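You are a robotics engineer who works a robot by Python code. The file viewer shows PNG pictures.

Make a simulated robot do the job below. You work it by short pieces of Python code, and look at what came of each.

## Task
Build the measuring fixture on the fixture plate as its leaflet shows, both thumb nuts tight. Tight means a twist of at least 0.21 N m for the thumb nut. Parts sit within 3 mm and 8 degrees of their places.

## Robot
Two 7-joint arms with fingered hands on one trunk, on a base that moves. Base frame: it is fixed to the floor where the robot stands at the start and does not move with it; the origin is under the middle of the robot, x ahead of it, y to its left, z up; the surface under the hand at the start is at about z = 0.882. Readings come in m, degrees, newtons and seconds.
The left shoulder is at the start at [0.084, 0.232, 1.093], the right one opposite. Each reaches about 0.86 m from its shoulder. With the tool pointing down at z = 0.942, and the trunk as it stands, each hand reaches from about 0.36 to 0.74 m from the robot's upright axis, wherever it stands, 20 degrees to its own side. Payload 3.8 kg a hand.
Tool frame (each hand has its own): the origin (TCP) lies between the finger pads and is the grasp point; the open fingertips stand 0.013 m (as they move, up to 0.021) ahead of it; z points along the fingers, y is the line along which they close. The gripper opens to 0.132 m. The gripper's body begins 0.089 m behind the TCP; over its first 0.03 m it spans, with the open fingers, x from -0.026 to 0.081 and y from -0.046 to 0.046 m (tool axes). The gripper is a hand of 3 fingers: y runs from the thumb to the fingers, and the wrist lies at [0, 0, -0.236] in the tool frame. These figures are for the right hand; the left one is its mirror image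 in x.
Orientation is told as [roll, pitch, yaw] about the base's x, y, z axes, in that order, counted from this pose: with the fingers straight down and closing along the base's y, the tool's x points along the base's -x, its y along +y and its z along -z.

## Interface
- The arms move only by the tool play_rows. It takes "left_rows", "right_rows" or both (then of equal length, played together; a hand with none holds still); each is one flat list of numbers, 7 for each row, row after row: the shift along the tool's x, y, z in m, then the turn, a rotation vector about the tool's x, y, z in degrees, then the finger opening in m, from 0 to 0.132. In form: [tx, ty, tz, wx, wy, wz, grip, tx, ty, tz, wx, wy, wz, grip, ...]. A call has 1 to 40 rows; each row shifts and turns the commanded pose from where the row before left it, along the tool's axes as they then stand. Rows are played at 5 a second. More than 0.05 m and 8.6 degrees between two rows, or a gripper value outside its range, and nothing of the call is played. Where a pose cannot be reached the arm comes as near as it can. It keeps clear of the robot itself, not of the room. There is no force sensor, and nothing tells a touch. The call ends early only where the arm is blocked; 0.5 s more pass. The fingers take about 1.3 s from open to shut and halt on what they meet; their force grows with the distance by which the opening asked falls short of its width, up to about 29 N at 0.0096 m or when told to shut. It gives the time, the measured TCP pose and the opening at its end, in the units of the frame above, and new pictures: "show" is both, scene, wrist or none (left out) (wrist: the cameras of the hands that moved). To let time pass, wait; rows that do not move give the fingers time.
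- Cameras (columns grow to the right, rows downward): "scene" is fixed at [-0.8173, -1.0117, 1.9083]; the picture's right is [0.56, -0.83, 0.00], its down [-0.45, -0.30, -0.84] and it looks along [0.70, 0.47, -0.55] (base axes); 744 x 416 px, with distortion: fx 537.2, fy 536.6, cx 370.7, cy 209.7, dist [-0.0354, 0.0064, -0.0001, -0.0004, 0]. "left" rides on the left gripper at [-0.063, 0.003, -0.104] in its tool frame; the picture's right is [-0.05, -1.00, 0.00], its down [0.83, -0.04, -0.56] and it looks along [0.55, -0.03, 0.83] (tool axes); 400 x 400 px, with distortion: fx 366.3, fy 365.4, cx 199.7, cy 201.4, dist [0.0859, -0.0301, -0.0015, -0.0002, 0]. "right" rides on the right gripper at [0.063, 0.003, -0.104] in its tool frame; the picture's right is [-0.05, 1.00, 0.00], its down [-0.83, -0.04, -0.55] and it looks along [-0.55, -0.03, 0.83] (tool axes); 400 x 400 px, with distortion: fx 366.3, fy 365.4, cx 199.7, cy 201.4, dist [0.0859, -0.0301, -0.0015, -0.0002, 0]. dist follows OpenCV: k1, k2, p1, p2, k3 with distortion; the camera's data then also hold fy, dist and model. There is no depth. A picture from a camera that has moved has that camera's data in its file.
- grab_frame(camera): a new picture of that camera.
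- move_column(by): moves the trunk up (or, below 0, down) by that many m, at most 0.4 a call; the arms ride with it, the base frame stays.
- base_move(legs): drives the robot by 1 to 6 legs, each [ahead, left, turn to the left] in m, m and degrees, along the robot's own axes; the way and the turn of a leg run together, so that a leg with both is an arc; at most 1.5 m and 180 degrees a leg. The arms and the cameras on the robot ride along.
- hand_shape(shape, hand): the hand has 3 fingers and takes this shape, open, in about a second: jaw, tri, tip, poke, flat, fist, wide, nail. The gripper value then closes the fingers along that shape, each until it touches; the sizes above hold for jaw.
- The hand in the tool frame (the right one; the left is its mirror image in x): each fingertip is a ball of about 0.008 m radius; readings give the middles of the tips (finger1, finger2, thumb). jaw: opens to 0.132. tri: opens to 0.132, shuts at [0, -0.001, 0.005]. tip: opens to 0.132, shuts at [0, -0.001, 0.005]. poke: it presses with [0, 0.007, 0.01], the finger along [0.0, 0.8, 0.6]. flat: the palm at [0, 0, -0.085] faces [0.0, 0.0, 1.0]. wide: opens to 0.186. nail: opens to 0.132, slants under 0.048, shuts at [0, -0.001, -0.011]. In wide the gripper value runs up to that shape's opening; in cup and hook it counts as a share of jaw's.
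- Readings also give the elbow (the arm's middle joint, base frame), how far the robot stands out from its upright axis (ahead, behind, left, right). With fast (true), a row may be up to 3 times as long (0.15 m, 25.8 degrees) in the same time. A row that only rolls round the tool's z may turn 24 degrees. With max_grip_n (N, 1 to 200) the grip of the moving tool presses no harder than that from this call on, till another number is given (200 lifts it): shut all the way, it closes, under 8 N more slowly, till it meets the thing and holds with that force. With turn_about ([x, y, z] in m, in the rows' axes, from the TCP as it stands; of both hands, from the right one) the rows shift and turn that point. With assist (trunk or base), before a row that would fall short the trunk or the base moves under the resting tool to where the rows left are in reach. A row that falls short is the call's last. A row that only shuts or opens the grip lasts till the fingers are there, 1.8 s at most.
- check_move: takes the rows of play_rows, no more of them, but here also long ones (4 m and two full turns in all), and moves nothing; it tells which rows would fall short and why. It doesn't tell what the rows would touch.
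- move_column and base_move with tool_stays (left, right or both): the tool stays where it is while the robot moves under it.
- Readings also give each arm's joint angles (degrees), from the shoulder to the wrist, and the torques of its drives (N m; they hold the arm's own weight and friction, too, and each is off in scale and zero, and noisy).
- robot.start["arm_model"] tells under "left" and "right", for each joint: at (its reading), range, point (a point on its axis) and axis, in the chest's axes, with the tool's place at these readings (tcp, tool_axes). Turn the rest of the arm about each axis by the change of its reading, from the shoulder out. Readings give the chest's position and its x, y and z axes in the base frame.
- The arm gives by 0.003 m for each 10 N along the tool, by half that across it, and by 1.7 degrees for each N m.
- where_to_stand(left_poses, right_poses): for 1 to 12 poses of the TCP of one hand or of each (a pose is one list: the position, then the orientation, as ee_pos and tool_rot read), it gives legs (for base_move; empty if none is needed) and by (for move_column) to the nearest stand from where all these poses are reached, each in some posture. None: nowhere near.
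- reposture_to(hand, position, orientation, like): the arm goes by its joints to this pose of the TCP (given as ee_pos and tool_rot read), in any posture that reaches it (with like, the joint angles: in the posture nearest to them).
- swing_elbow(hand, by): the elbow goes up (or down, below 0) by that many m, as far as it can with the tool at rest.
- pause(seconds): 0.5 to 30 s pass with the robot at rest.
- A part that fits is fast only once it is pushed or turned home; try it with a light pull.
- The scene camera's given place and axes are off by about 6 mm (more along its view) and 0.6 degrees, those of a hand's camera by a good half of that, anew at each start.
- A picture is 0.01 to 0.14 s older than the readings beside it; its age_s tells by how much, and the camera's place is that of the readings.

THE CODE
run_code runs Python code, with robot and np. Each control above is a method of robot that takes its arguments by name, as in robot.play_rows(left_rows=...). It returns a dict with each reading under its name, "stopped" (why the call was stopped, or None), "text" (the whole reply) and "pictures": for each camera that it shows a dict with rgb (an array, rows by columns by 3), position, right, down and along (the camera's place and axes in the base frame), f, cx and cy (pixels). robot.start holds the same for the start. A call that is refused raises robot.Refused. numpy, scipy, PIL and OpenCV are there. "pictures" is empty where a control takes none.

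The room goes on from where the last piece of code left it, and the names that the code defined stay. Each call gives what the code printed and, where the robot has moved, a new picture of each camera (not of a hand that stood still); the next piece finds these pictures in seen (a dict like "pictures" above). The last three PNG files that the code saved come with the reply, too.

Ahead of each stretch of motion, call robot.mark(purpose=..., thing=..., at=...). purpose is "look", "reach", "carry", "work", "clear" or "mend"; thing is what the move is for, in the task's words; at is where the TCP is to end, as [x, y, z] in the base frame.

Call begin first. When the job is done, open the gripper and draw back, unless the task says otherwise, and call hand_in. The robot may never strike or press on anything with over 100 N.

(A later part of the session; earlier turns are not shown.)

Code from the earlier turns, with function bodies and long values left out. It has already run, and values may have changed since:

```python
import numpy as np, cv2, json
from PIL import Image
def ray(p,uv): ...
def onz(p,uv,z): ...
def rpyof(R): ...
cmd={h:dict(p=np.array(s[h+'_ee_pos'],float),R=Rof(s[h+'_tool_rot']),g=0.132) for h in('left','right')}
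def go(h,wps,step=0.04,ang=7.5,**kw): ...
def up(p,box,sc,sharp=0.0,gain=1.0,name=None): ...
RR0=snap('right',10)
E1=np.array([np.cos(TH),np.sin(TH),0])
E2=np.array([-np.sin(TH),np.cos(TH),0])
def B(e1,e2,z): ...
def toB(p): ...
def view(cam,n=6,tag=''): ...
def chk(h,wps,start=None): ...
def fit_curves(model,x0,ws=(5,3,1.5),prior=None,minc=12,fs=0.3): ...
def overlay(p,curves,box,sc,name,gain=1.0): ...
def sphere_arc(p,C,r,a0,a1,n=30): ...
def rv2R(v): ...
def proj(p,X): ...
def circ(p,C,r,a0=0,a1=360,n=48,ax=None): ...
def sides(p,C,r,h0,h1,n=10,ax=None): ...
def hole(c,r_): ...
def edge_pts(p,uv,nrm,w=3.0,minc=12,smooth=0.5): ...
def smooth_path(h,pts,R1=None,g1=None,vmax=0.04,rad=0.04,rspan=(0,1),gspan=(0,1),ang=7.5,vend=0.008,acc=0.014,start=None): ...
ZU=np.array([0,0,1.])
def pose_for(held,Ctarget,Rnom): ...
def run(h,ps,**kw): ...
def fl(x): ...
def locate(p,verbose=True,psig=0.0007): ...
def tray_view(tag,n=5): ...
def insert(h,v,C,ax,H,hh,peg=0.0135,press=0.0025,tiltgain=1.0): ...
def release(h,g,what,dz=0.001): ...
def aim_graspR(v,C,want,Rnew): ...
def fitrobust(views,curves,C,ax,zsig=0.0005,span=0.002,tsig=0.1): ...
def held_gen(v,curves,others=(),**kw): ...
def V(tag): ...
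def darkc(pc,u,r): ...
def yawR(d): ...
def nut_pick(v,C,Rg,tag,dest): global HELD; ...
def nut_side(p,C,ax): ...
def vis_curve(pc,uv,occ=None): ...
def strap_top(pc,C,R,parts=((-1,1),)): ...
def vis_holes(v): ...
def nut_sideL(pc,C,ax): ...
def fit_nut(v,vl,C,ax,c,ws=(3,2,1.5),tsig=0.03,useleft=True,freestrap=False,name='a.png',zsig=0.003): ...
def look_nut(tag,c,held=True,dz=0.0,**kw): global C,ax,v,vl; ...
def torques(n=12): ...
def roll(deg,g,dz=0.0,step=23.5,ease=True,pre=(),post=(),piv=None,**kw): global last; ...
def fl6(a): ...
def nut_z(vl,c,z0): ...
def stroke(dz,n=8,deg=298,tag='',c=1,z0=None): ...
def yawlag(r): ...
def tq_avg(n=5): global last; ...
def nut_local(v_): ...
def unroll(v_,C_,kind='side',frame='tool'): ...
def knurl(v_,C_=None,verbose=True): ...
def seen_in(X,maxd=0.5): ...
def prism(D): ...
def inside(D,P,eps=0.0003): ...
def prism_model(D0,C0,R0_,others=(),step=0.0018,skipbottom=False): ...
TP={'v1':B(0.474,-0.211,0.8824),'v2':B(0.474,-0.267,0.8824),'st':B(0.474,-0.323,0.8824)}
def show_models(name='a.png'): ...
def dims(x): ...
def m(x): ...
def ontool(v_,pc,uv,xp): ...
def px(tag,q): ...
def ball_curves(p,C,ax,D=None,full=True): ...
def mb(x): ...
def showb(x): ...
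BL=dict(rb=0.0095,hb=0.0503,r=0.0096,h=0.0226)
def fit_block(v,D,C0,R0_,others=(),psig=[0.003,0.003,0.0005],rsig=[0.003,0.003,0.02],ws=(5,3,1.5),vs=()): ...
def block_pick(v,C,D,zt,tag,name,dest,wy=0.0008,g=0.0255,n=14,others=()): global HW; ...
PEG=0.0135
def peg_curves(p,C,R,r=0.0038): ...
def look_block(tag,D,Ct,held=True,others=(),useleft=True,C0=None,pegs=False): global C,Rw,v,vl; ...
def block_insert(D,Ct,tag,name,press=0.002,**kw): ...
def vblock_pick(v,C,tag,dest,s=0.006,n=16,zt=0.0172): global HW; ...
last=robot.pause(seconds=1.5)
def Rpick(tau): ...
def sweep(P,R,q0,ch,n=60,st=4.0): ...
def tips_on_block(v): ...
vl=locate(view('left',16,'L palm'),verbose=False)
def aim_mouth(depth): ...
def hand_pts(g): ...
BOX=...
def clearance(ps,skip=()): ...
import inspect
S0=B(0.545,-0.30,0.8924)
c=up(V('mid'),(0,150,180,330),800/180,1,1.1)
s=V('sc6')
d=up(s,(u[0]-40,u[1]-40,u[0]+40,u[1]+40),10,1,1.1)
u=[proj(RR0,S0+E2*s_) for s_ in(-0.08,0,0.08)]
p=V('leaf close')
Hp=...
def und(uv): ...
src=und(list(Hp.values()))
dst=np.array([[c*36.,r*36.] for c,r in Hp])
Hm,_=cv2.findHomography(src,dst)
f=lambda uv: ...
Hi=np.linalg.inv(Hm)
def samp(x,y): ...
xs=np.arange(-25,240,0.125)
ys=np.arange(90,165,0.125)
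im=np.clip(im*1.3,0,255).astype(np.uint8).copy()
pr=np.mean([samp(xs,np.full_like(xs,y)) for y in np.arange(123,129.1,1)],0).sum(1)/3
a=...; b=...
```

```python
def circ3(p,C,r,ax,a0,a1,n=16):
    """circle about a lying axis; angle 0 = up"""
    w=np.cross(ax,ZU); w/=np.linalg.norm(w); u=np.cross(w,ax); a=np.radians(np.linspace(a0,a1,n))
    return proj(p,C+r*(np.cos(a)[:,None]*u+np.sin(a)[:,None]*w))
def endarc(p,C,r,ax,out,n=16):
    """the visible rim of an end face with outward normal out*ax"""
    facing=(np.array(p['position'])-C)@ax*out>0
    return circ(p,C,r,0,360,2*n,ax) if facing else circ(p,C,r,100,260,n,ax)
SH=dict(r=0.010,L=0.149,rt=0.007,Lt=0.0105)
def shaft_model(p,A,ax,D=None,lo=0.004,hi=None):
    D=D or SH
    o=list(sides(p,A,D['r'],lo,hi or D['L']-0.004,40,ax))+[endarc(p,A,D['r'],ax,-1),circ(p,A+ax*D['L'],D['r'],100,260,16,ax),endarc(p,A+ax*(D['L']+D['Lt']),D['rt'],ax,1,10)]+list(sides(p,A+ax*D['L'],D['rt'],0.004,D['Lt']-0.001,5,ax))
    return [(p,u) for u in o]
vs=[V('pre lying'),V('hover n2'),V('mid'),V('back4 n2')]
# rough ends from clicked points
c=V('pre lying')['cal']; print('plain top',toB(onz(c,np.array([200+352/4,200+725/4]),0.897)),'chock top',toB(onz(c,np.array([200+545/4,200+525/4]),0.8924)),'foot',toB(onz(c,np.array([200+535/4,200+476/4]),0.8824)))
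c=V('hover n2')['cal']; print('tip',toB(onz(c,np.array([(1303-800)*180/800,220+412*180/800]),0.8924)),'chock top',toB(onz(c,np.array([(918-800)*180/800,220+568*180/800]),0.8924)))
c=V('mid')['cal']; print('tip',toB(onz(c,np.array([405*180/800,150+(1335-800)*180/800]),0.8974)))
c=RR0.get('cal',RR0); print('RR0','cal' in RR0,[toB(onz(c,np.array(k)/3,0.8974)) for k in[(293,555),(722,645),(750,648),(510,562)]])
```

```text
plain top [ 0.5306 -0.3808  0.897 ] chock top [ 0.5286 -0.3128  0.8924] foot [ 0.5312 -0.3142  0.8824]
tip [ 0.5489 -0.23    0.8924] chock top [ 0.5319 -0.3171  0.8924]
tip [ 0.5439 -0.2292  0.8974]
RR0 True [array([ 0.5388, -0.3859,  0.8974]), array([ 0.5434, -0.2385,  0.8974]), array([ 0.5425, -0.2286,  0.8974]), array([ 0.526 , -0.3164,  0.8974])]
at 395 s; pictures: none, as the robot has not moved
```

```python
vs=[V('pre lying'),V('hover n2'),V('mid'),RR0]
def mk(x):
    D=dict(r=x[3],L=x[4],rt=x[5],Lt=x[6]); ax=E2*np.cos(x[2])+E1*np.sin(x[2]); A=B(x[0],x[1],0.8824+x[3]); return A,ax,D
def m(x):
    A,ax,D=mk(x); return sum([shaft_model(p_['cal'],A,ax,D) for p_ in vs],[])
x,e,n=fit_curves(m,[0.542,-0.388,0.02,0.010,0.149,0.007,0.0105],ws=(5,3,2,1.5),minc=6); print(np.round(x,4),e,n)
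A_,ax_,D_=mk(x)
boxes=[(250,250,400,400),(0,250,150,400),(0,170,150,320),(90,120,260,290)]
ims=[]
for p_,b in zip(vs,boxes):
    ims.append(cv2.resize(overlay(p_['cal'],[c[1] for c in shaft_model(p_['cal'],A_,ax_,D_)],b,800/(b[2]-b[0]),None,1.1),(800,800)))
Image.fromarray(np.concatenate([np.concatenate(ims[:2],1),np.concatenate(ims[2:],1)],0)).save('a.png')
```

```text
[ 0.5419 -0.3866  0.0388  0.0101  0.1472  0.0065  0.0107] 0.2981597811182445 302
at 395 s; pictures: a.png
```

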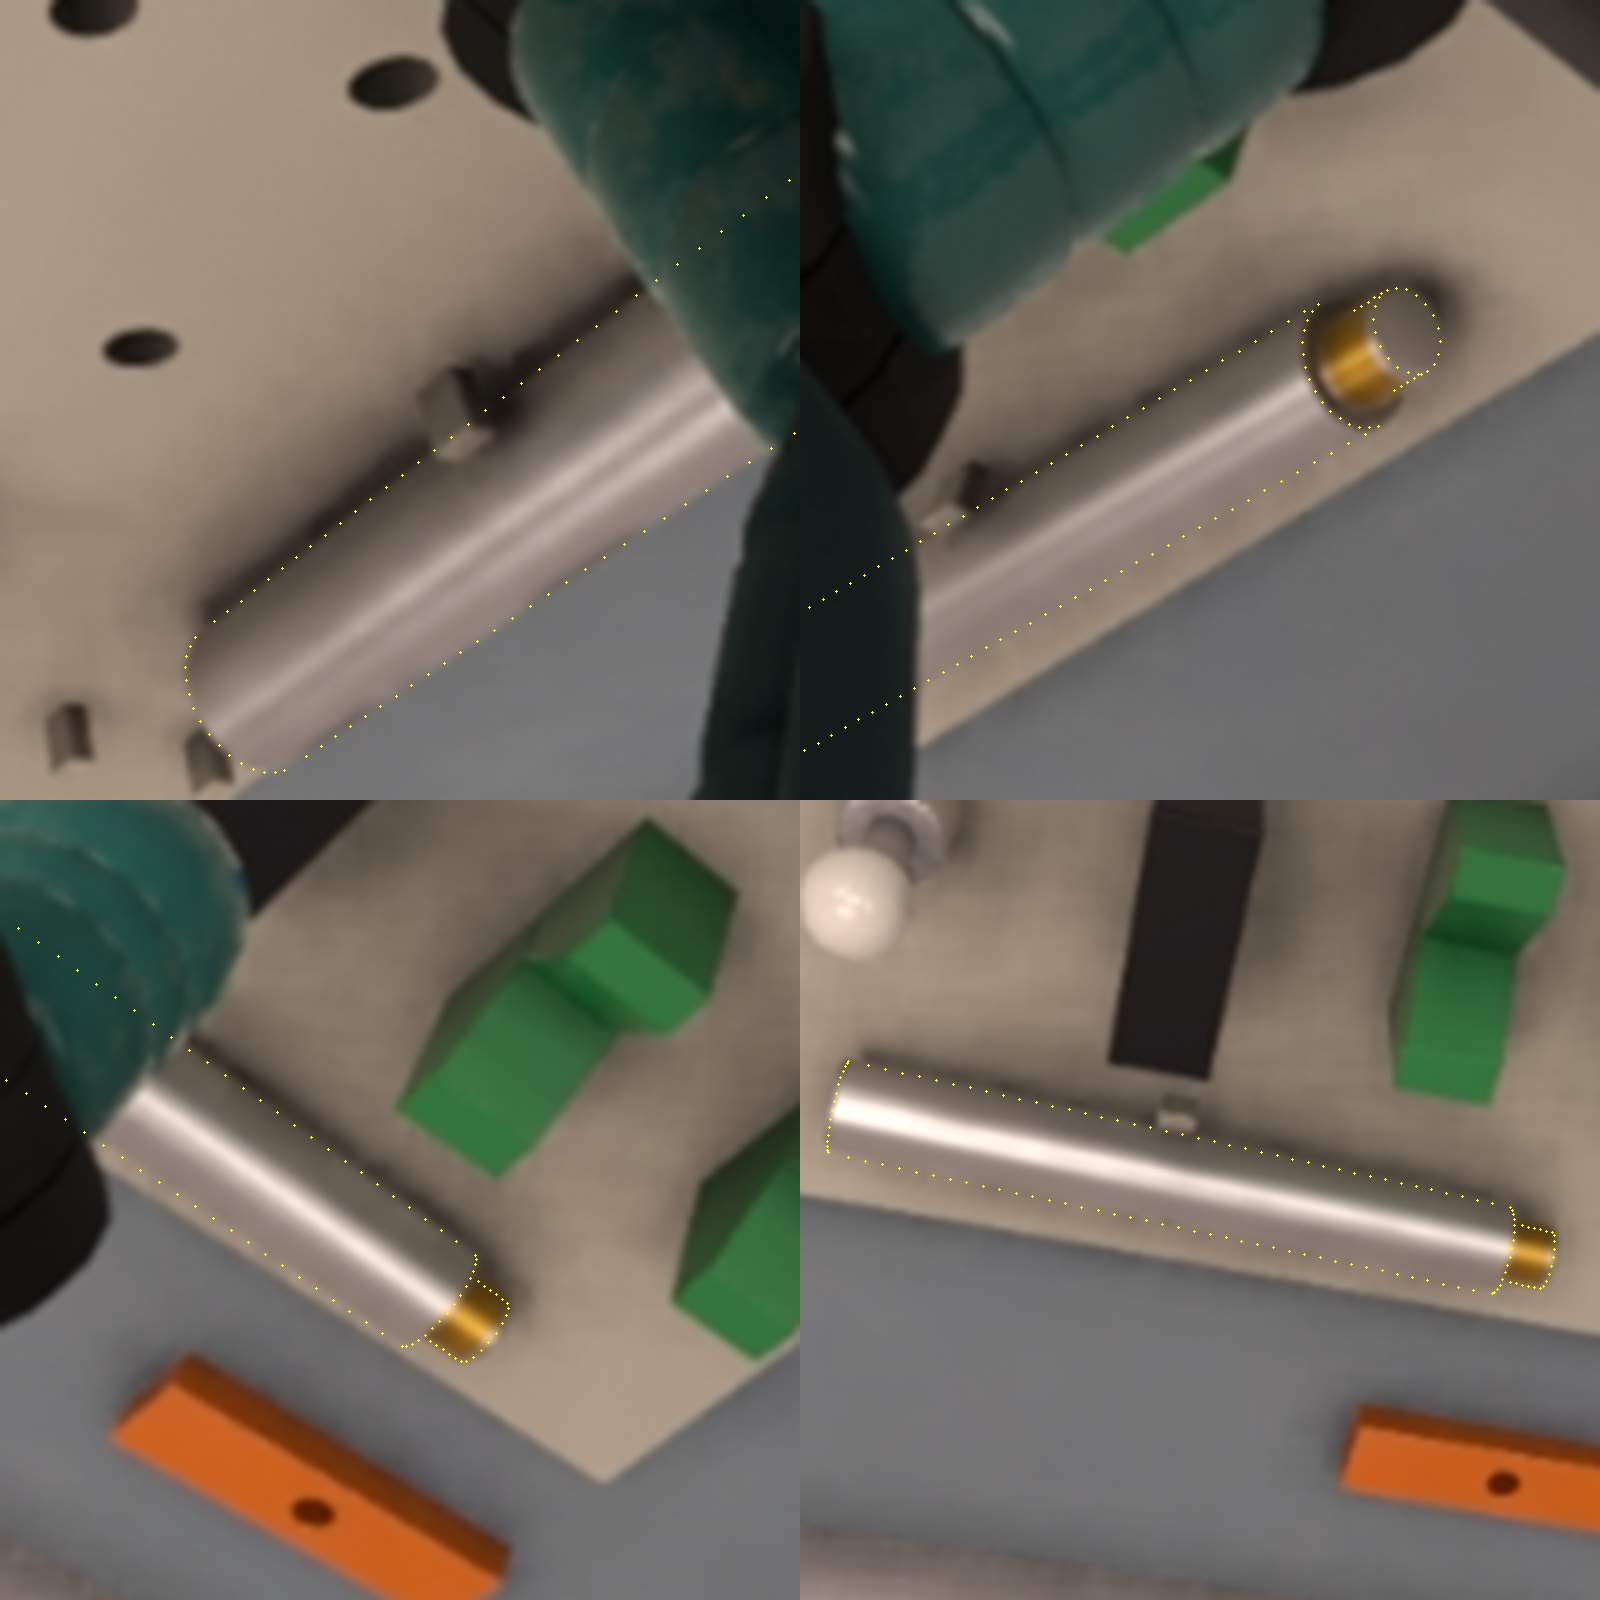

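```python
SH.update(r=0.0100,L=0.1475,rt=0.0065,Lt=0.0107); SA0,SAX0=A_.copy(),ax_.copy()
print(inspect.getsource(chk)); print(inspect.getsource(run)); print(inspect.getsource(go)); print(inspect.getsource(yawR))
BOX['vb4']=[[0.344,0.396],[-0.042,-0.022],[0.888,0.92]]
BOX['shaft']=[[0.531,0.558],[-0.387,-0.228],[0.882,0.9025]]
BOX['pin42']=[[0.419,0.429],[-0.037,-0.027],[0.94,0.95]]
def offs(d): return B(-0.0011,-0.0019,0.0005)+rv2R(ZU*np.radians(d))@B(-0.00085,0.00085,0)
Cb=TP['ball']; yb=25
st=dict(p=cmd['right']['p']+[0,0,0.0015],R=cmd['right']['R'],g=0.030)
pb=Cb+[0,0,0.052]-offs(yb)
ps=smooth_path('right',[st['p']+[0,0,0.062],pb+[0,0,0.055],pb],yawR(yb),0.036,vmax=0.045,rad=0.05,rspan=(0.12,0.8),start=st)
print(len(ps)); print(clearance(ps)); print([np.round(toB(k[0]),3).tolist() for k in ps])
# shaft poses
for d,tilt in[(180,0),(180,20),(180,26),(0,20)]:
    R_=rv2R(E2*np.radians(-tilt))@yawR(d); p_=B(0.3698,0.003,0.9183)-R_@np.array([0,0,0.005])
    print(d,tilt,'z axis',np.round(toB(R_[:,2]),2),clearance([(p_+B(0.001,0.002,0),R_,0.026)]))
    r=robot.where_to_stand(right_poses=[fl(p_)+fl(R2rpy(R_))]) if 'R2rpy' in globals() else None
    print(r and r['text'])
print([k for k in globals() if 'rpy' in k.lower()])
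```

```text
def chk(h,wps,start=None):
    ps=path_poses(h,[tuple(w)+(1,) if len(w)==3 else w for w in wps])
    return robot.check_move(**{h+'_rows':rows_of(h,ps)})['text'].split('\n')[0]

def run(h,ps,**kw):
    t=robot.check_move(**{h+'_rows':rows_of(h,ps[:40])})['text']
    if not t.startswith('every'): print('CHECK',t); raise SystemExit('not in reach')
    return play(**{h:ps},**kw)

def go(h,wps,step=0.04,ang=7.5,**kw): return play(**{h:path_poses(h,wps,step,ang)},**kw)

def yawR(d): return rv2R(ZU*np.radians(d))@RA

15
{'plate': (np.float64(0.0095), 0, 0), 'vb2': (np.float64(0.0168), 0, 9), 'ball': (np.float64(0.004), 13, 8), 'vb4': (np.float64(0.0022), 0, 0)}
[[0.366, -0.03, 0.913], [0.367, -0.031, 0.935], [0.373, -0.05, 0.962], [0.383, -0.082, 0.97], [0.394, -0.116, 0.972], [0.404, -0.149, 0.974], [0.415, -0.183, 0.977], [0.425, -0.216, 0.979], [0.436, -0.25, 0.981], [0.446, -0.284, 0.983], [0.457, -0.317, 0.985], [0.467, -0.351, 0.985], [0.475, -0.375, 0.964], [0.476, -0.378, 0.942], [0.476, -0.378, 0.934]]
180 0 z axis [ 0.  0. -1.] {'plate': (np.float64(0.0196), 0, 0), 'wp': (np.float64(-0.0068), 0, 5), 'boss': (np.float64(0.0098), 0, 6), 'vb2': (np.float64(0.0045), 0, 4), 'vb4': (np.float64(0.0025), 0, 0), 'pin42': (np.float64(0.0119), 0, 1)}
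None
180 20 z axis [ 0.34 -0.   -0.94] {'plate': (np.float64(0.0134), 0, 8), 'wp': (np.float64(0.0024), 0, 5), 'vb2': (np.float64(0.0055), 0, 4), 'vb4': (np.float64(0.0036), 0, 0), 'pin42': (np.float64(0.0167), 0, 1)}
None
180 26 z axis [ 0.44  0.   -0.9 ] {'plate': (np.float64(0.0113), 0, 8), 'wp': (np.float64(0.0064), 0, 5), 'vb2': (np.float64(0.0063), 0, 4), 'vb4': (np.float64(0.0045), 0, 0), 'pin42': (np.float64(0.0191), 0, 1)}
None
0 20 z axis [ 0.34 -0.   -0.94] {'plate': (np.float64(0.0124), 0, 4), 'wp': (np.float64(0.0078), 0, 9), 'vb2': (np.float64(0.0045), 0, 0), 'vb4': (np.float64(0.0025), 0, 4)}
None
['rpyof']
at 395 s; pictures: none, as the robot has not moved
```

```python
for d,tilt in[(180,24),(0,20)]:
    R_=rv2R(E2*np.radians(-tilt))@yawR(d); p_=B(0.3698,0.003,0.9183)-R_@np.array([0,0,0.005])
    print(robot.where_to_stand(right_poses=[fl(p_)+fl(rpyof(R_))])['text'])
    print(chk('right',[(cmd['right']['p']+[0,0,0.06],None,None),(p_+[0,0,0.05],R_ if d==180 else None,None),(p_,R_,None)]))
release('right',0.030,'V-block',dz=0.0015)
robot.mark(purpose='reach',thing='reference ball',at=fl(Cb+[0,0,0.019]))
ps=smooth_path('right',[cmd['right']['p']+[0,0,0.062],pb+[0,0,0.055],pb],yawR(yb),0.036,vmax=0.045,rad=0.05,rspan=(0.12,0.8))
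run('right',ps)
v=tray_view('pre ball')
C,ax,cs=fitrobust([v],ball_curves,Cb,ZU,zsig=0.0003,tsig=0.01)
tp,tR=v['tool']; print('in tool',np.round(tR.T@(C-tp)*1000,1))
overlay(v['cal'],[c[1] for c in cs]+[c[1] for c in shaft_model(v['cal'],SA0,SAX0)],(0,0,400,400),3,'a.png',1.2);
```

```text
legs: []
by: 0.0
every row is in reach
legs: []
by: 0.0
every row is in reach
right t 396.2 pos [0.3445, -0.1279, 0.9062] rot [0.9, 0.1, 163.7] err mm [-0.4 -0.4  1.3] deg [ 0.1  0.1 -0.2] open 0.0286 
   q [123.3, 51.5, -75.3, 128.3, -76.8, 86.6, 14.5] tq [12.2, 3.74, 5.64, -1.35, 0.02, 0.1, 0.02]
right t 399.6 pos [0.3563, -0.492, 0.9337] rot [0.2, 0.2, 99.5] err mm [-0.   0.2 -0.2] deg [-0.2  0.2  0.2] open 0.0335 
   q [110.8, 102.1, -75.9, 109.3, -74.6, 90.4, 8.2] tq [8.68, 4.42, 6.43, -1.4, 0.04, 0.06, 0.04]
pre ball marks 5 rms 0.29 tool [ 0.4745 -0.3791  0.9344] true-read [-1.3 -0.5 -0.1] true-cmd [-1.54 -1.38  0.46] [-0.21  0.16  0.2 ] sd [0.32 0.42 0.45]
   tips [[0.013, 0.0261, 0.0058], [-0.0118, 0.0246, 0.0057], [-0.0001, -0.0261, 0.0041]]
ref [ 0.4735 -0.3785  0.8794] lean [-0.   1.1] score 51 of 100
in tool [-1.   0.4 55. ]
at 400 s; pictures: scene, right, a.png
```

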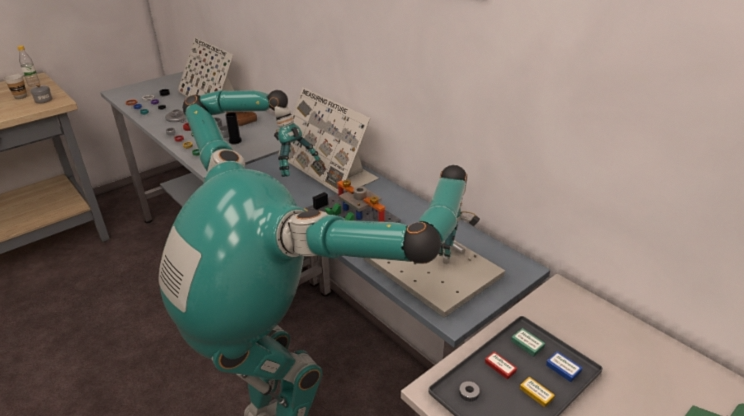

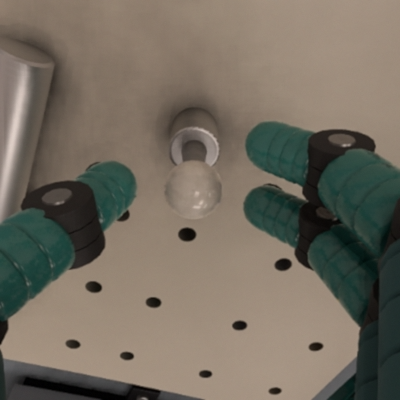

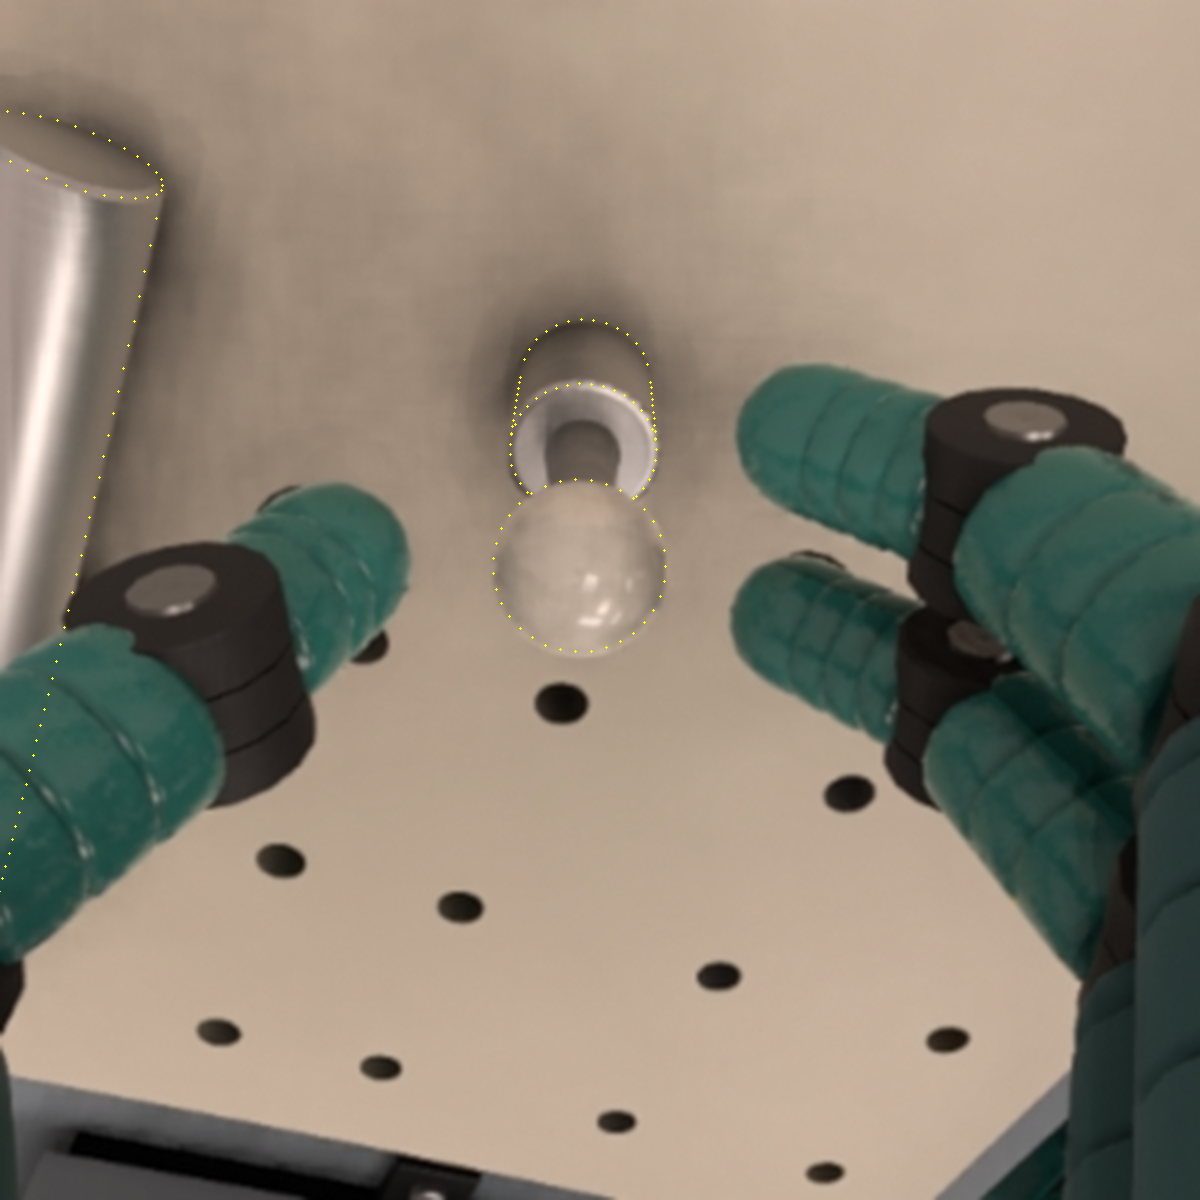

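```python
print(BL)
vsb=[v,V('pre lying'),V('L hover v2b'),RR0]
def mb(x):
    D=dict(r=x[2],h=x[3],rb=x[4],hb=x[5]); Cx=B(x[0],x[1],0.8824); return Cx,D
def m(x):
    Cx,D=mb(x); return sum([ball_curves(p_['cal'],Cx,ZU,D) for p_ in [v,v,V('pre lying'),RR0]],[])
x,e,n=fit_curves(m,[0.4738,-0.379,0.0092,0.022,0.0095,0.050],ws=(5,3,2,1.5),minc=4); print(np.round(x,4),e,n)
Cx,Dx=mb(x); ims=[]
for p_ in vsb:
    u=np.clip(proj(p_['cal'],Cx+[0,0,0.03]).astype(int),70,330); w=70 if p_ is v else 45
    u=np.clip(proj(p_['cal'],Cx+[0,0,0.03]).astype(int),w,400-w)
    ims.append(cv2.resize(overlay(p_['cal'],[c[1] for c in ball_curves(p_['cal'],Cx,ZU,Dx)],(u[0]-w,u[1]-w,u[0]+w,u[1]+w),400/w,None,1.2),(800,800)))
Image.fromarray(np.concatenate([np.concatenate(ims[:2],1),np.concatenate(ims[2:],1)],0)).save('a.png')
```

```text
{'rb': 0.0095, 'hb': 0.0503, 'r': 0.0096, 'h': 0.0226}
[ 0.474  -0.379   0.0097  0.0214  0.0092  0.0498] 0.3400350235512537 315
at 400 s; pictures: a.png
```

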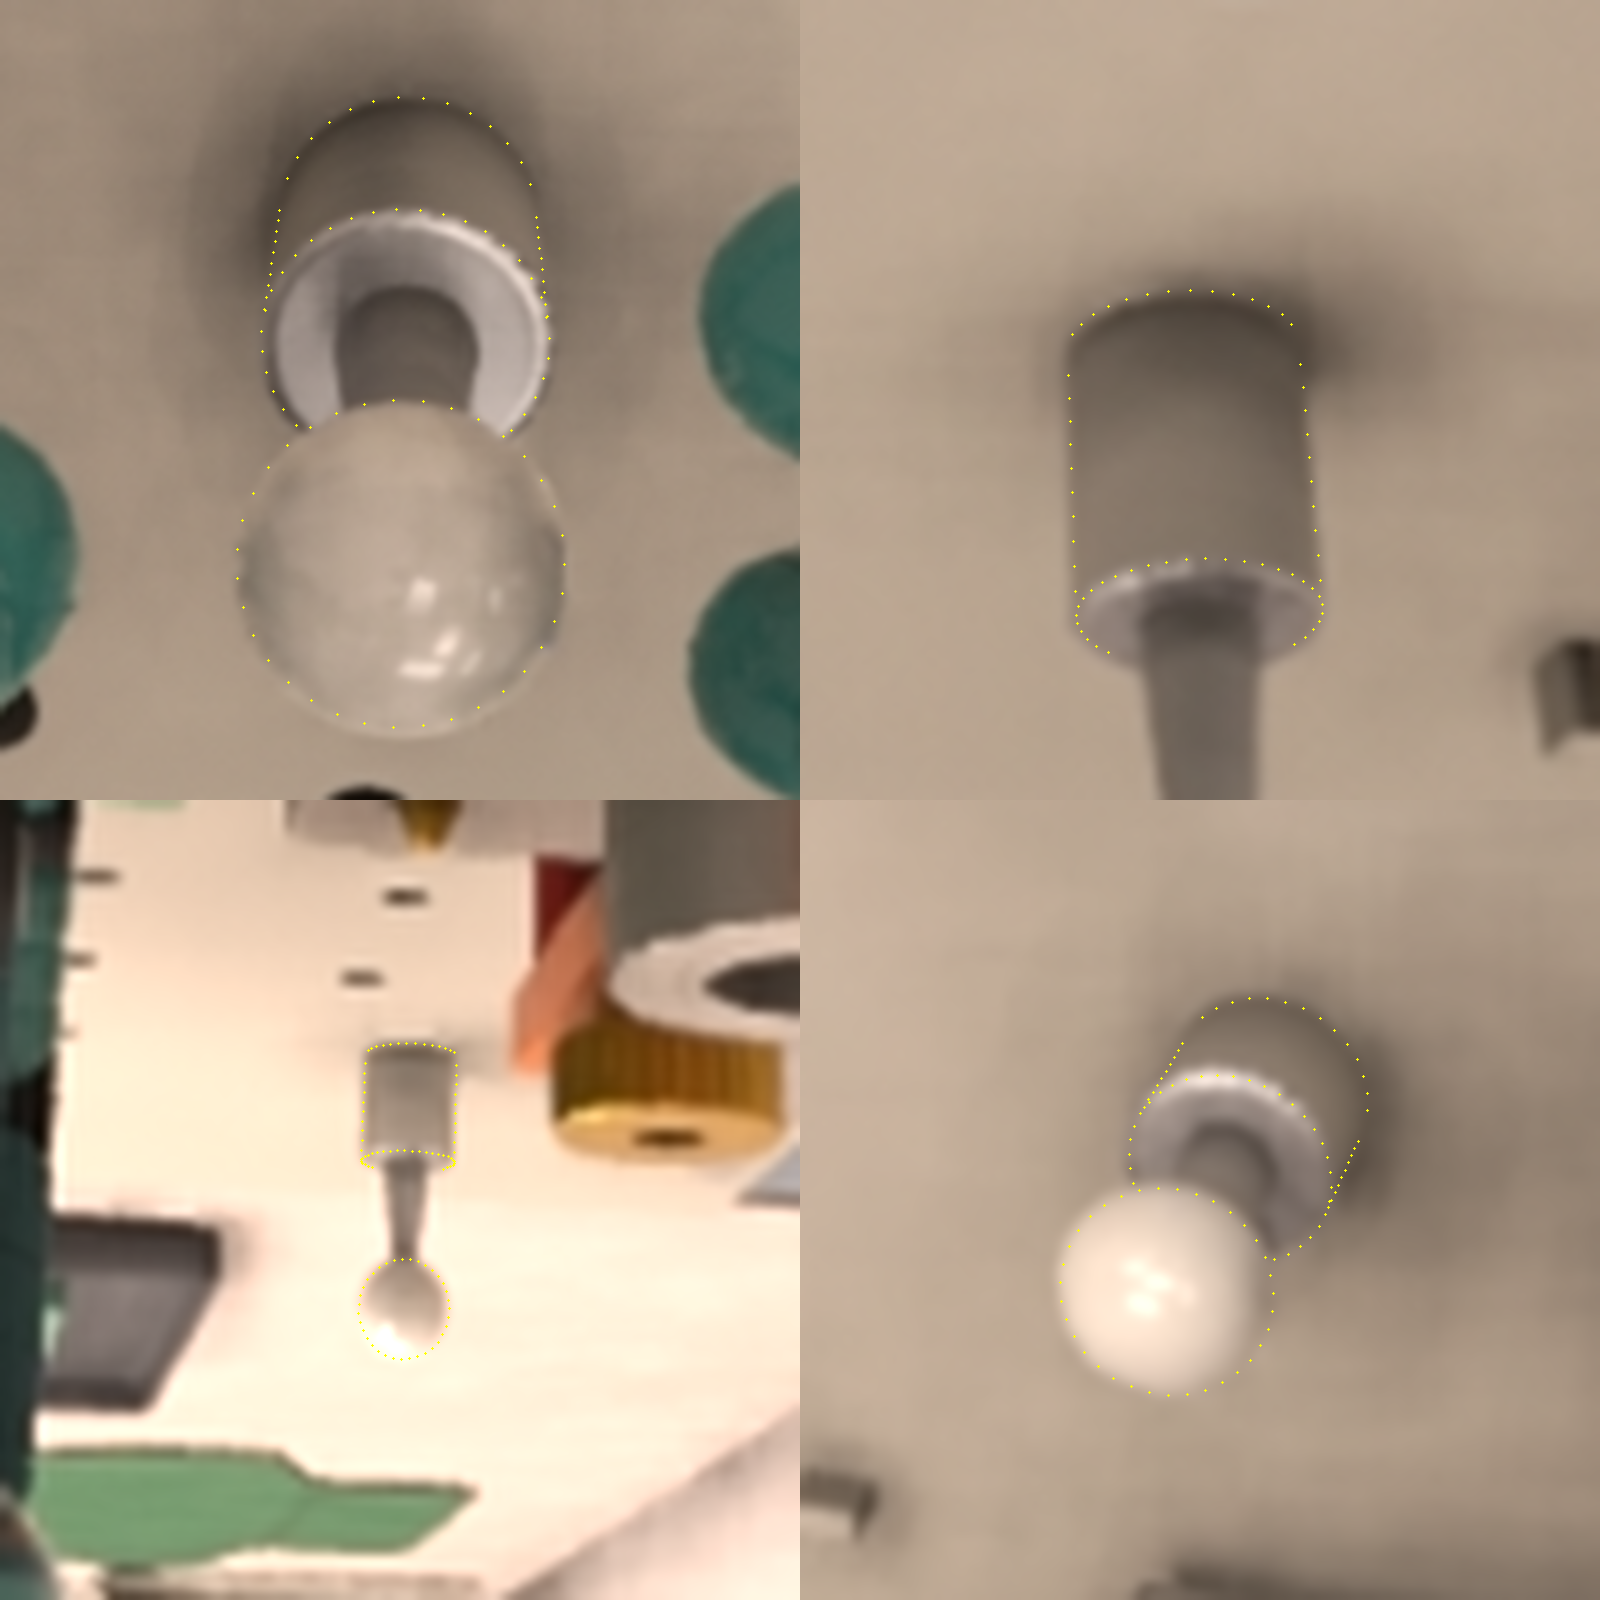

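```python
def m(x):
    return [(v['cal'],sphere_arc(v['cal'],Cx+[x[2],x[3],x[1]],x[0],0,360,48))]
x,e,n=fit_curves(m,[0.0095,0.0505,0,0],ws=(3,2,1.5),minc=3,prior=lambda x:np.r_[x[2:]/0.0002*0.3]); print(x,e,n)
BL=dict(r=Dx['r'],h=Dx['h'],rb=x[0],hb=x[1]); C=Cx.copy(); TP['ball']=Cx.copy()
RW=rv2R(-v['cmd']['R'][:,0]*np.radians(0.0))@yawR(yb)
pg=aim_graspR(v,C,[0.0,0.0018,0.0195],RW); p0=cmd['right']['p'].copy(); d=p0[2]-pg[2]; print(toB(pg),toB(p0))
go('right',[(pg+[0,0,d*0.7],RW,0.033,1),(pg+[0,0,d*0.35],RW,0.031,1),(pg+[0,0,d*0.1],RW,0.031,1),(pg,RW,0.031,1),(None,None,0.0,1),(None,None,0.0,1)],max_grip_n=7)
print('tips',last['right_fingertips'])
Hb=hole(6,4)
robot.mark(purpose='carry',thing='reference ball',at=fl(Hb+[0,0,0.0195]))
p0=cmd['right']['p'].copy()
go('right',[(p0+[0,0,0.006],None,None,1),(p0+[0,0,0.016],None,None,1),(p0+[0,0,0.028],None,None,1)])
v=tray_view('lift ball')
HELD=dict(C=np.array([0,0.0018,0.0195]),ax=np.array([0,0,-1.]))
C,ax,cs=held_gen(v,ball_curves,zsig=0.0003)
overlay(v['cal'],[c[1] for c in cs],(100,100,300,330),5,'a.png',1.3);
```

```text
[ 0.0095  0.0505 -0.0001 -0.    ] 0.23777301267166776 46
[ 0.4773 -0.3767  0.9014] [ 0.476  -0.3777  0.9339]
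right t 402.3 pos [0.357, -0.4922, 0.9015] rot [0.1, 0.2, 99.4] err mm [-0.8 -0.6  0.1] deg [-0.2  0.1  0.1] open 0.0111 
   q [107.2, 101.6, -77.2, 110.6, -76.7, 85.7, 8.7] tq [8.17, 4.23, 6.4, -1.61, 0.01, -0.07, -0.03]
tips [[0.012, 0.0111, 0.0058], [-0.0117, 0.0132, 0.0052], [-0.0004, -0.0145, 0.004]]
right t 403.3 pos [0.3561, -0.4926, 0.9313] rot [0.1, 0.2, 99.4] err mm [-1.7 -1.   1.9] deg [-0.2  0.1  0.1] open 0.0111 
   q [109.4, 101.8, -74.8, 109.3, -74.8, 90.1, 8.4] tq [8.69, 3.26, 6.48, -1.93, 0.02, 0.09, 0.0]
lift ball marks 2 rms 0.24 tool [ 0.4756 -0.3784  0.9316] true-read [-0.4 -0.5 -0.5] true-cmd [-1.66 -1.67  2.15] [-0.25  0.08  0.18] sd [0.37 0.6  0.5 ]
   tips [[0.012, 0.0111, 0.0058], [-0.0117, 0.0132, 0.0052], [-0.0004, -0.0145, 0.004]]
ref [ 0.4747 -0.3776  0.9104] lean [-0.8 -1.2] score 44 of 100
in tool [-1.2  0.3 21.2] [1.  1.4]
at 403 s; pictures: scene, right, a.png
```

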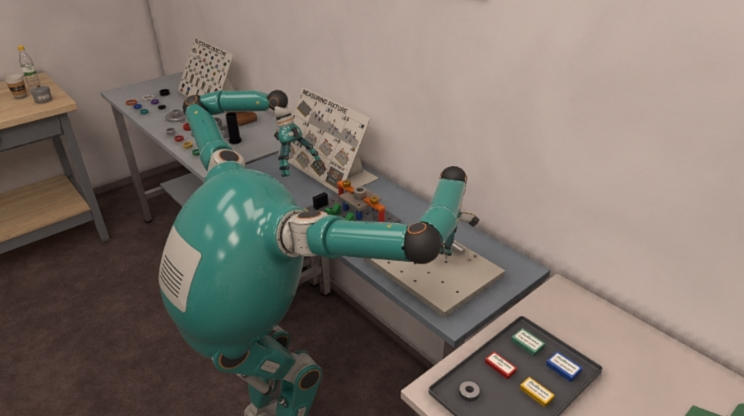

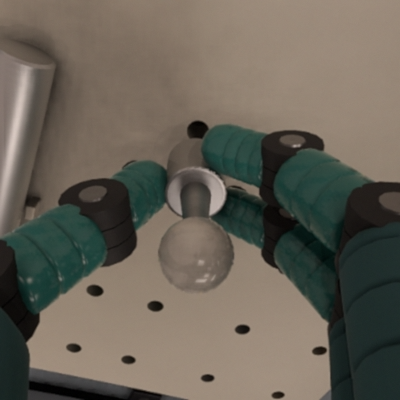

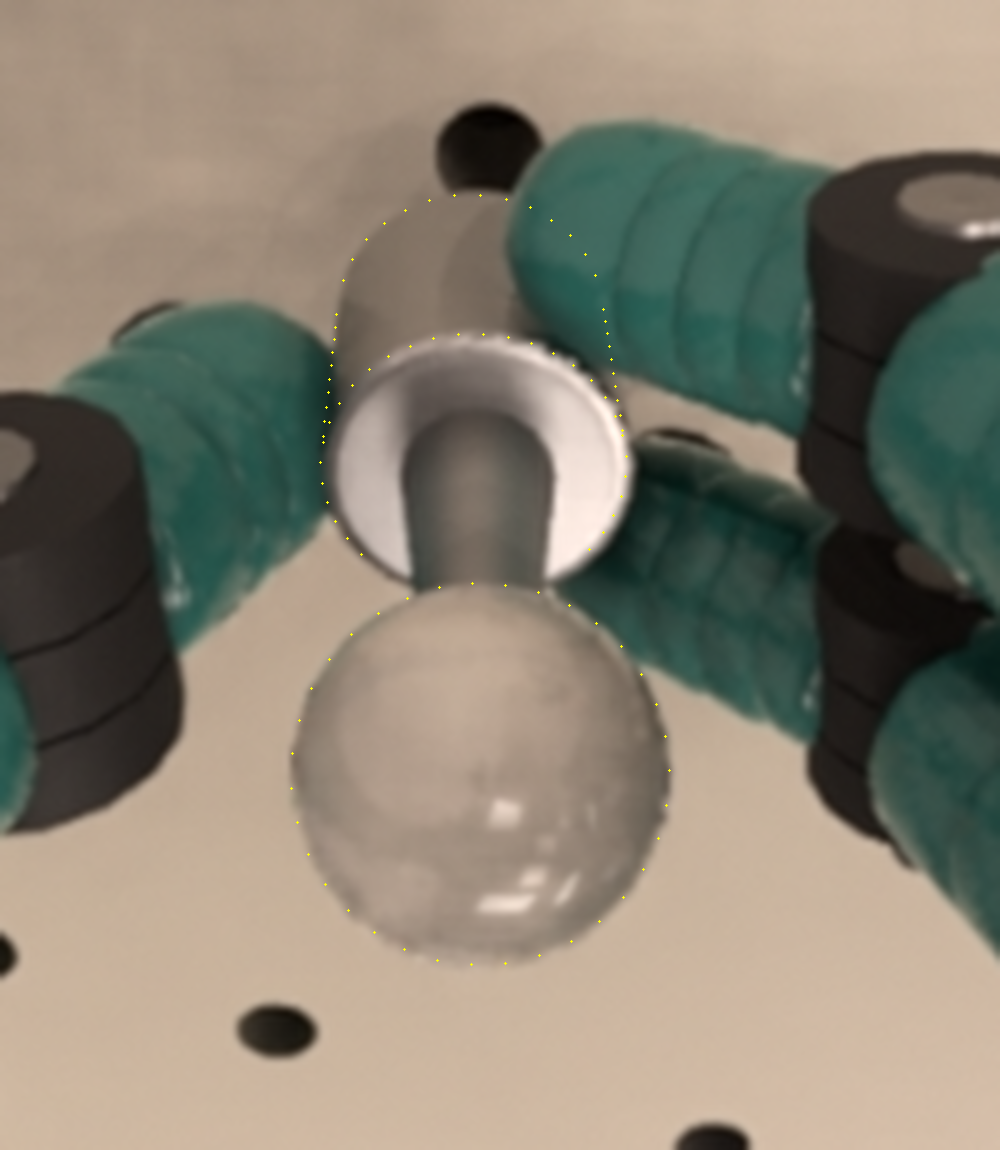

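```python
BOX.pop('ball')
HELD=dict(C=np.array([-0.0003,0.0008,0.0200]),ax=np.array([0.005,0.01,-1.])); HELD['ax']/=np.linalg.norm(HELD['ax'])
C,ax,cs=held_gen(v,ball_curves,zsig=0.00005)
yp=65
pt,Rt=pose_for(HELD,Hb+[0,0,PEG+0.005],yawR(yp)); pt=pt-offs(yp)-B(-0.0002,-0.0006,0)
p0=cmd['right']['p'].copy()
ps=smooth_path('right',[p0+[0,0,0.016]+(pt-p0)*0.1,pt+[0,0,0.02],pt],Rt,vmax=0.035,acc=0.009,rad=0.03,rspan=(0.05,0.9))
cl=clearance([(p_,R_,0.014) for p_,R_,g_ in ps]+[(pt-[0,0,0.02],Rt,0.03)]); print(len(ps),cl)
run('right',ps)
def look_ball(tag,held=True):
    global v,vl,C,ax
    v=locate(view('right',6,tag)); vl=locate(view('left',8,'L '+tag),verbose=False)
    tp,tR=v['tool']
    f=lambda p_,C_,a_: ball_curves(p_,C_,a_,full=(p_['cam']=='right'))
    C,ax,cs=held_gen(v,f,others=[vl],zsig=0.0004)
    print('base err',np.round(toB(C-Hb)*1000,2),'peg tip err',np.round(toB(C-ax*PEG-Hb)*1000,2),'tips',v['tips'].tolist())
    u=np.clip(proj(vl['cal'],C+[0,0,0.02]).astype(int),60,340)
    a=overlay(vl['cal'],[c[1] for c in ball_curves(vl['cal'],C,ax)]+[circ(vl['cal'],Hb,0.004,0,360,16)]+list(sides(vl['cal'],C,0.004,-PEG,0,6,ax)),(u[0]-50,u[1]-50,u[0]+50,u[1]+50),8,None,1.2)[::-1,::-1]
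    b=overlay(v['cal'],[c[1] for c in cs if c[0]['cam']=='right']+[circ(v['cal'],Hb,0.004,0,360,16)],(100,100,300,300),4,None,1.4)
    Image.fromarray(np.concatenate([a,b],1)).save('a.png')
look_ball('hover ball')
```

```text
ref [ 0.4747 -0.3776  0.9104] lean [-0.8 -1.2] score 44 of 100
in tool [-1.2  0.3 21.2] [1.  1.4]
13 {'plate': (np.float64(0.004), 13, 0), 'vb4': (np.float64(0.0158), 13, 10)}
right t 406.3 pos [0.3142, -0.1939, 0.9277] rot [1.5, 0.7, 139.3] err mm [-0.7 -1.1  0.3] deg [ 0.1  0.3 -0. ] open 0.0111 
   q [125.6, 66.7, -73.8, 136.5, -70.3, 87.6, 32.7] tq [10.75, 2.96, 5.02, -2.12, 0.04, -0.01, -0.02]
hover ball marks 2 rms 0.23 tool [ 0.3534 -0.1033  0.928 ] true-read [-2.1 -0.9  0.1] true-cmd [-1.91 -2.77  0.61] [0.06 0.34 0.06] sd [0.09 0.1  0.24]
ref [ 0.3525 -0.1041  0.9074] lean [ 0.3 -0.1] score 43 of 136
in tool [-0.7  0.5 20.6] [0.9 1.4]
base err [ 0.73 -0.19 19.21] peg tip err [ 0.66 -0.17  5.71] tips [[0.012, 0.0111, 0.0058], [-0.0117, 0.0132, 0.0052], [-0.0004, -0.0145, 0.004]]
at 406 s; pictures: scene, right, a.png
```

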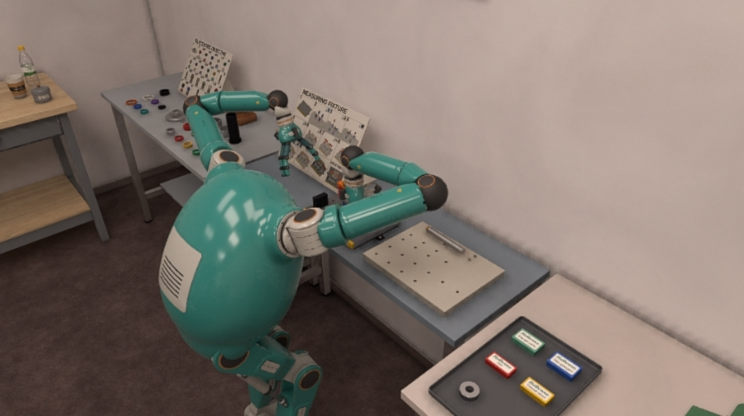

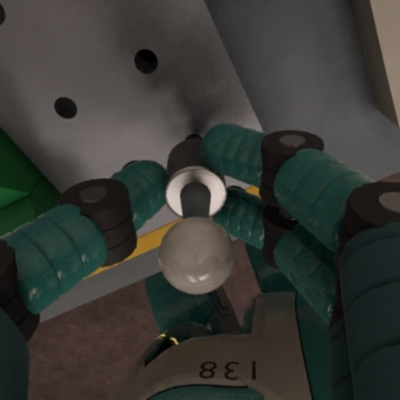

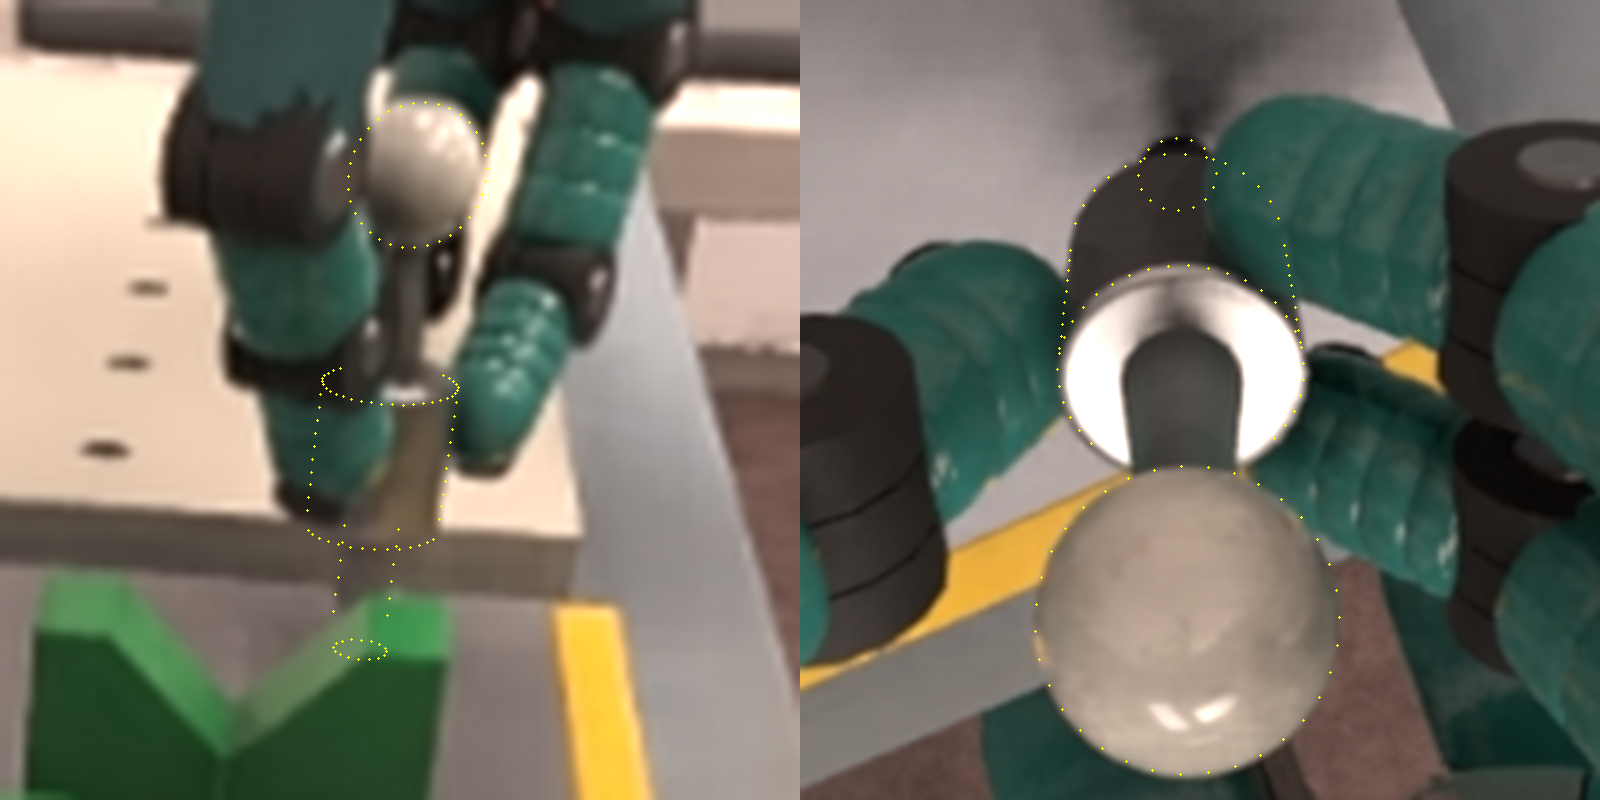

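```python
insert('right',v,C,ax,Hb,0.0,peg=PEG,press=0.0015)
look_ball('seat ball')
```

```text
right t 407.8 pos [0.3138, -0.1935, 0.9079] rot [1.6, 1.1, 139.3] err mm [-0.4 -1.1  1.3] deg [-0.1  0.3 -0. ] open 0.0111 
   q [123.4, 65.5, -75.4, 137.8, -74.2, 86.4, 34.4] tq [11.43, 2.55, 5.05, -1.67, 0.19, 0.09, -0.02]
seat ball marks 2 rms 0.17 tool [ 0.3526 -0.1026  0.9077] true-read [-1.4 -0.6 -0.1] true-cmd [-1.9  -2.28  1.04] [-0.18  0.26  0.04] sd [0.05 0.08 0.21]
ref [ 0.3519 -0.1034  0.8873] lean [-0.2 -0.2] score 49 of 136
in tool [-0.7  0.4 20.4] [1.  1.9]
base err [ 0.12  0.49 -0.88] peg tip err [  0.17   0.54 -14.38] tips [[0.012, 0.0111, 0.0058], [-0.0117, 0.0132, 0.0052], [-0.0004, -0.0145, 0.004]]
at 408 s; pictures: scene, right, a.png
```

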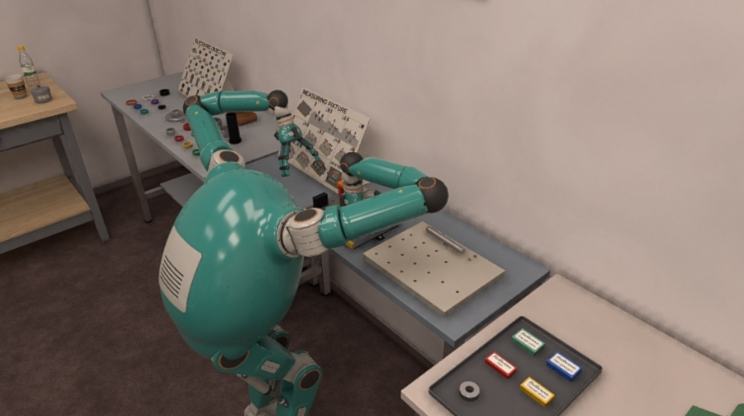

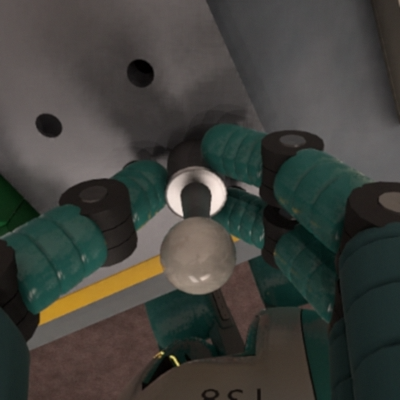

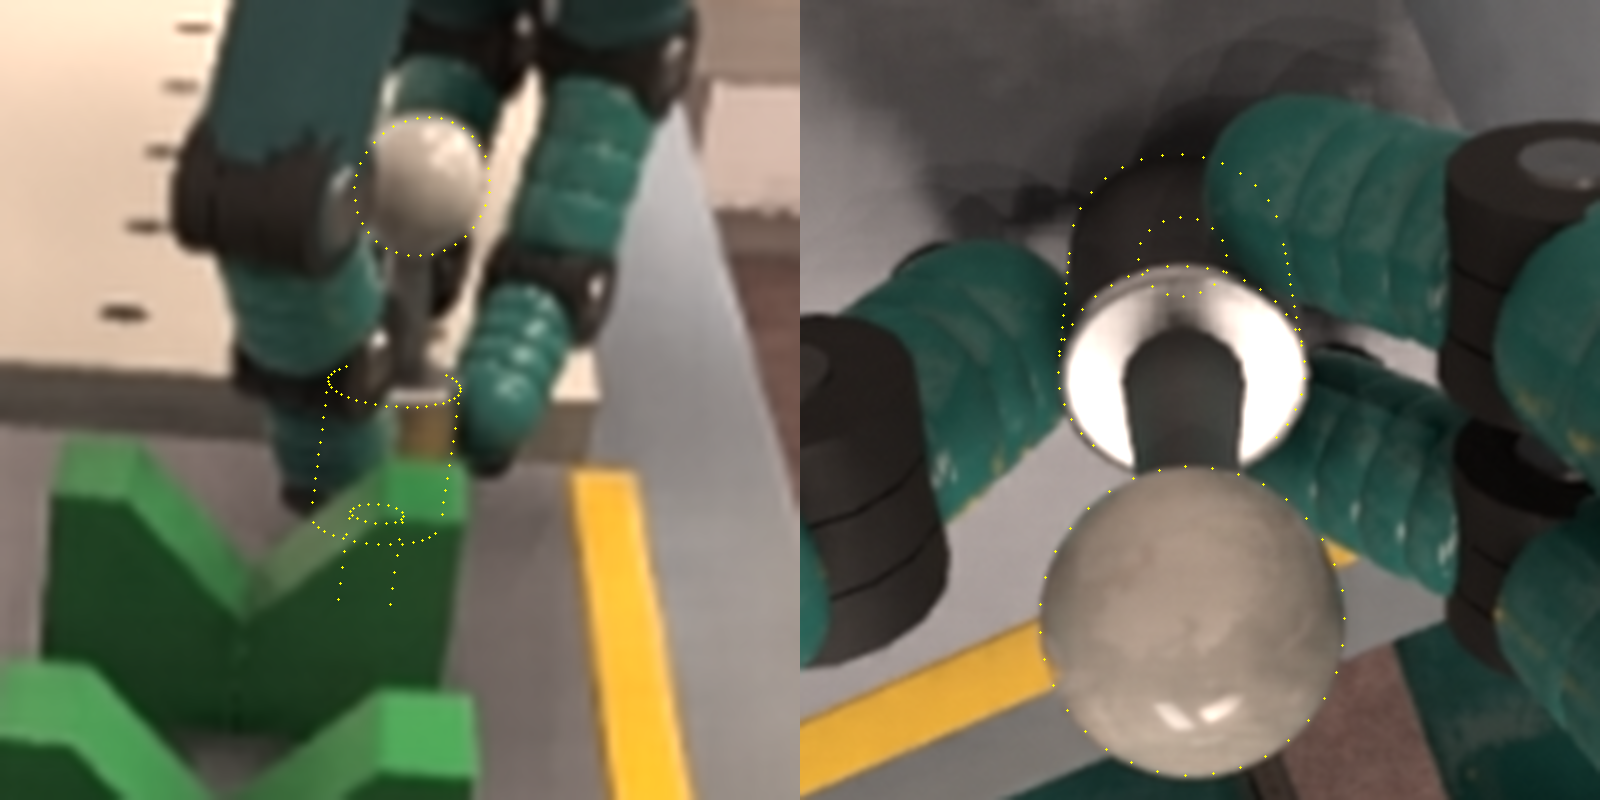

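```python
BOX['ball']=[[0.342,0.362],[-0.114,-0.094],[0.888,0.949]]
ys=-np.degrees(np.arctan2(SAX0@E1,SAX0@E2)); SG=0.0975
G=SA0+SAX0*SG; ph=G+[0,0,0.005+0.036]-offs(ys)
release('right',0.034,'reference ball',dz=0.001)
robot.mark(purpose='reach',thing='shaft',at=fl(G+[0,0,0.005]))
p0=cmd['right']['p'].copy()
ps=smooth_path('right',[p0+[0,0,0.085],ph+[0,0,0.04],ph],yawR(ys),0.032,vmax=0.042,rad=0.03,rspan=(0.2,0.88))
cl=clearance(ps); print(len(ps),cl,ys)
print([np.round(toB(k[0]),3).tolist() for k in ps[:7]])
if all(k[0]>0.002 for k in cl.values()):
    run('right',ps); v=tray_view('pre shaft')
    overlay(v['cal'],[c[1] for c in shaft_model(v['cal'],SA0,SAX0,lo=0.04)[:2]+shaft_model(v['cal'],SA0,SAX0)[3:]],(0,0,400,400),3,'a.png',1.2)
```

```text
right t 408.9 pos [0.3139, -0.1936, 0.9081] rot [1.6, 1.1, 139.3] err mm [-0.3 -1.2  0.5] deg [-0.1  0.3 -0. ] open 0.0317 
   q [123.4, 65.6, -75.4, 137.8, -74.2, 86.4, 34.4] tq [10.85, 2.41, 5.23, -1.72, 0.04, 0.08, 0.01]
16 {'plate': (np.float64(0.0117), 0, 0), 'vb4': (np.float64(0.0173), 0, 9), 'shaft': (np.float64(0.0162), 15, 0), 'ball': (np.float64(0.0011), 1, 0)} -2.220940723057427
[[0.354, -0.1, 0.915], [0.354, -0.1, 0.936], [0.354, -0.1, 0.962], [0.361, -0.107, 0.986], [0.379, -0.124, 0.99], [0.398, -0.143, 0.988], [0.417, -0.161, 0.986]]
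at 409 s; pictures: scene, right
```

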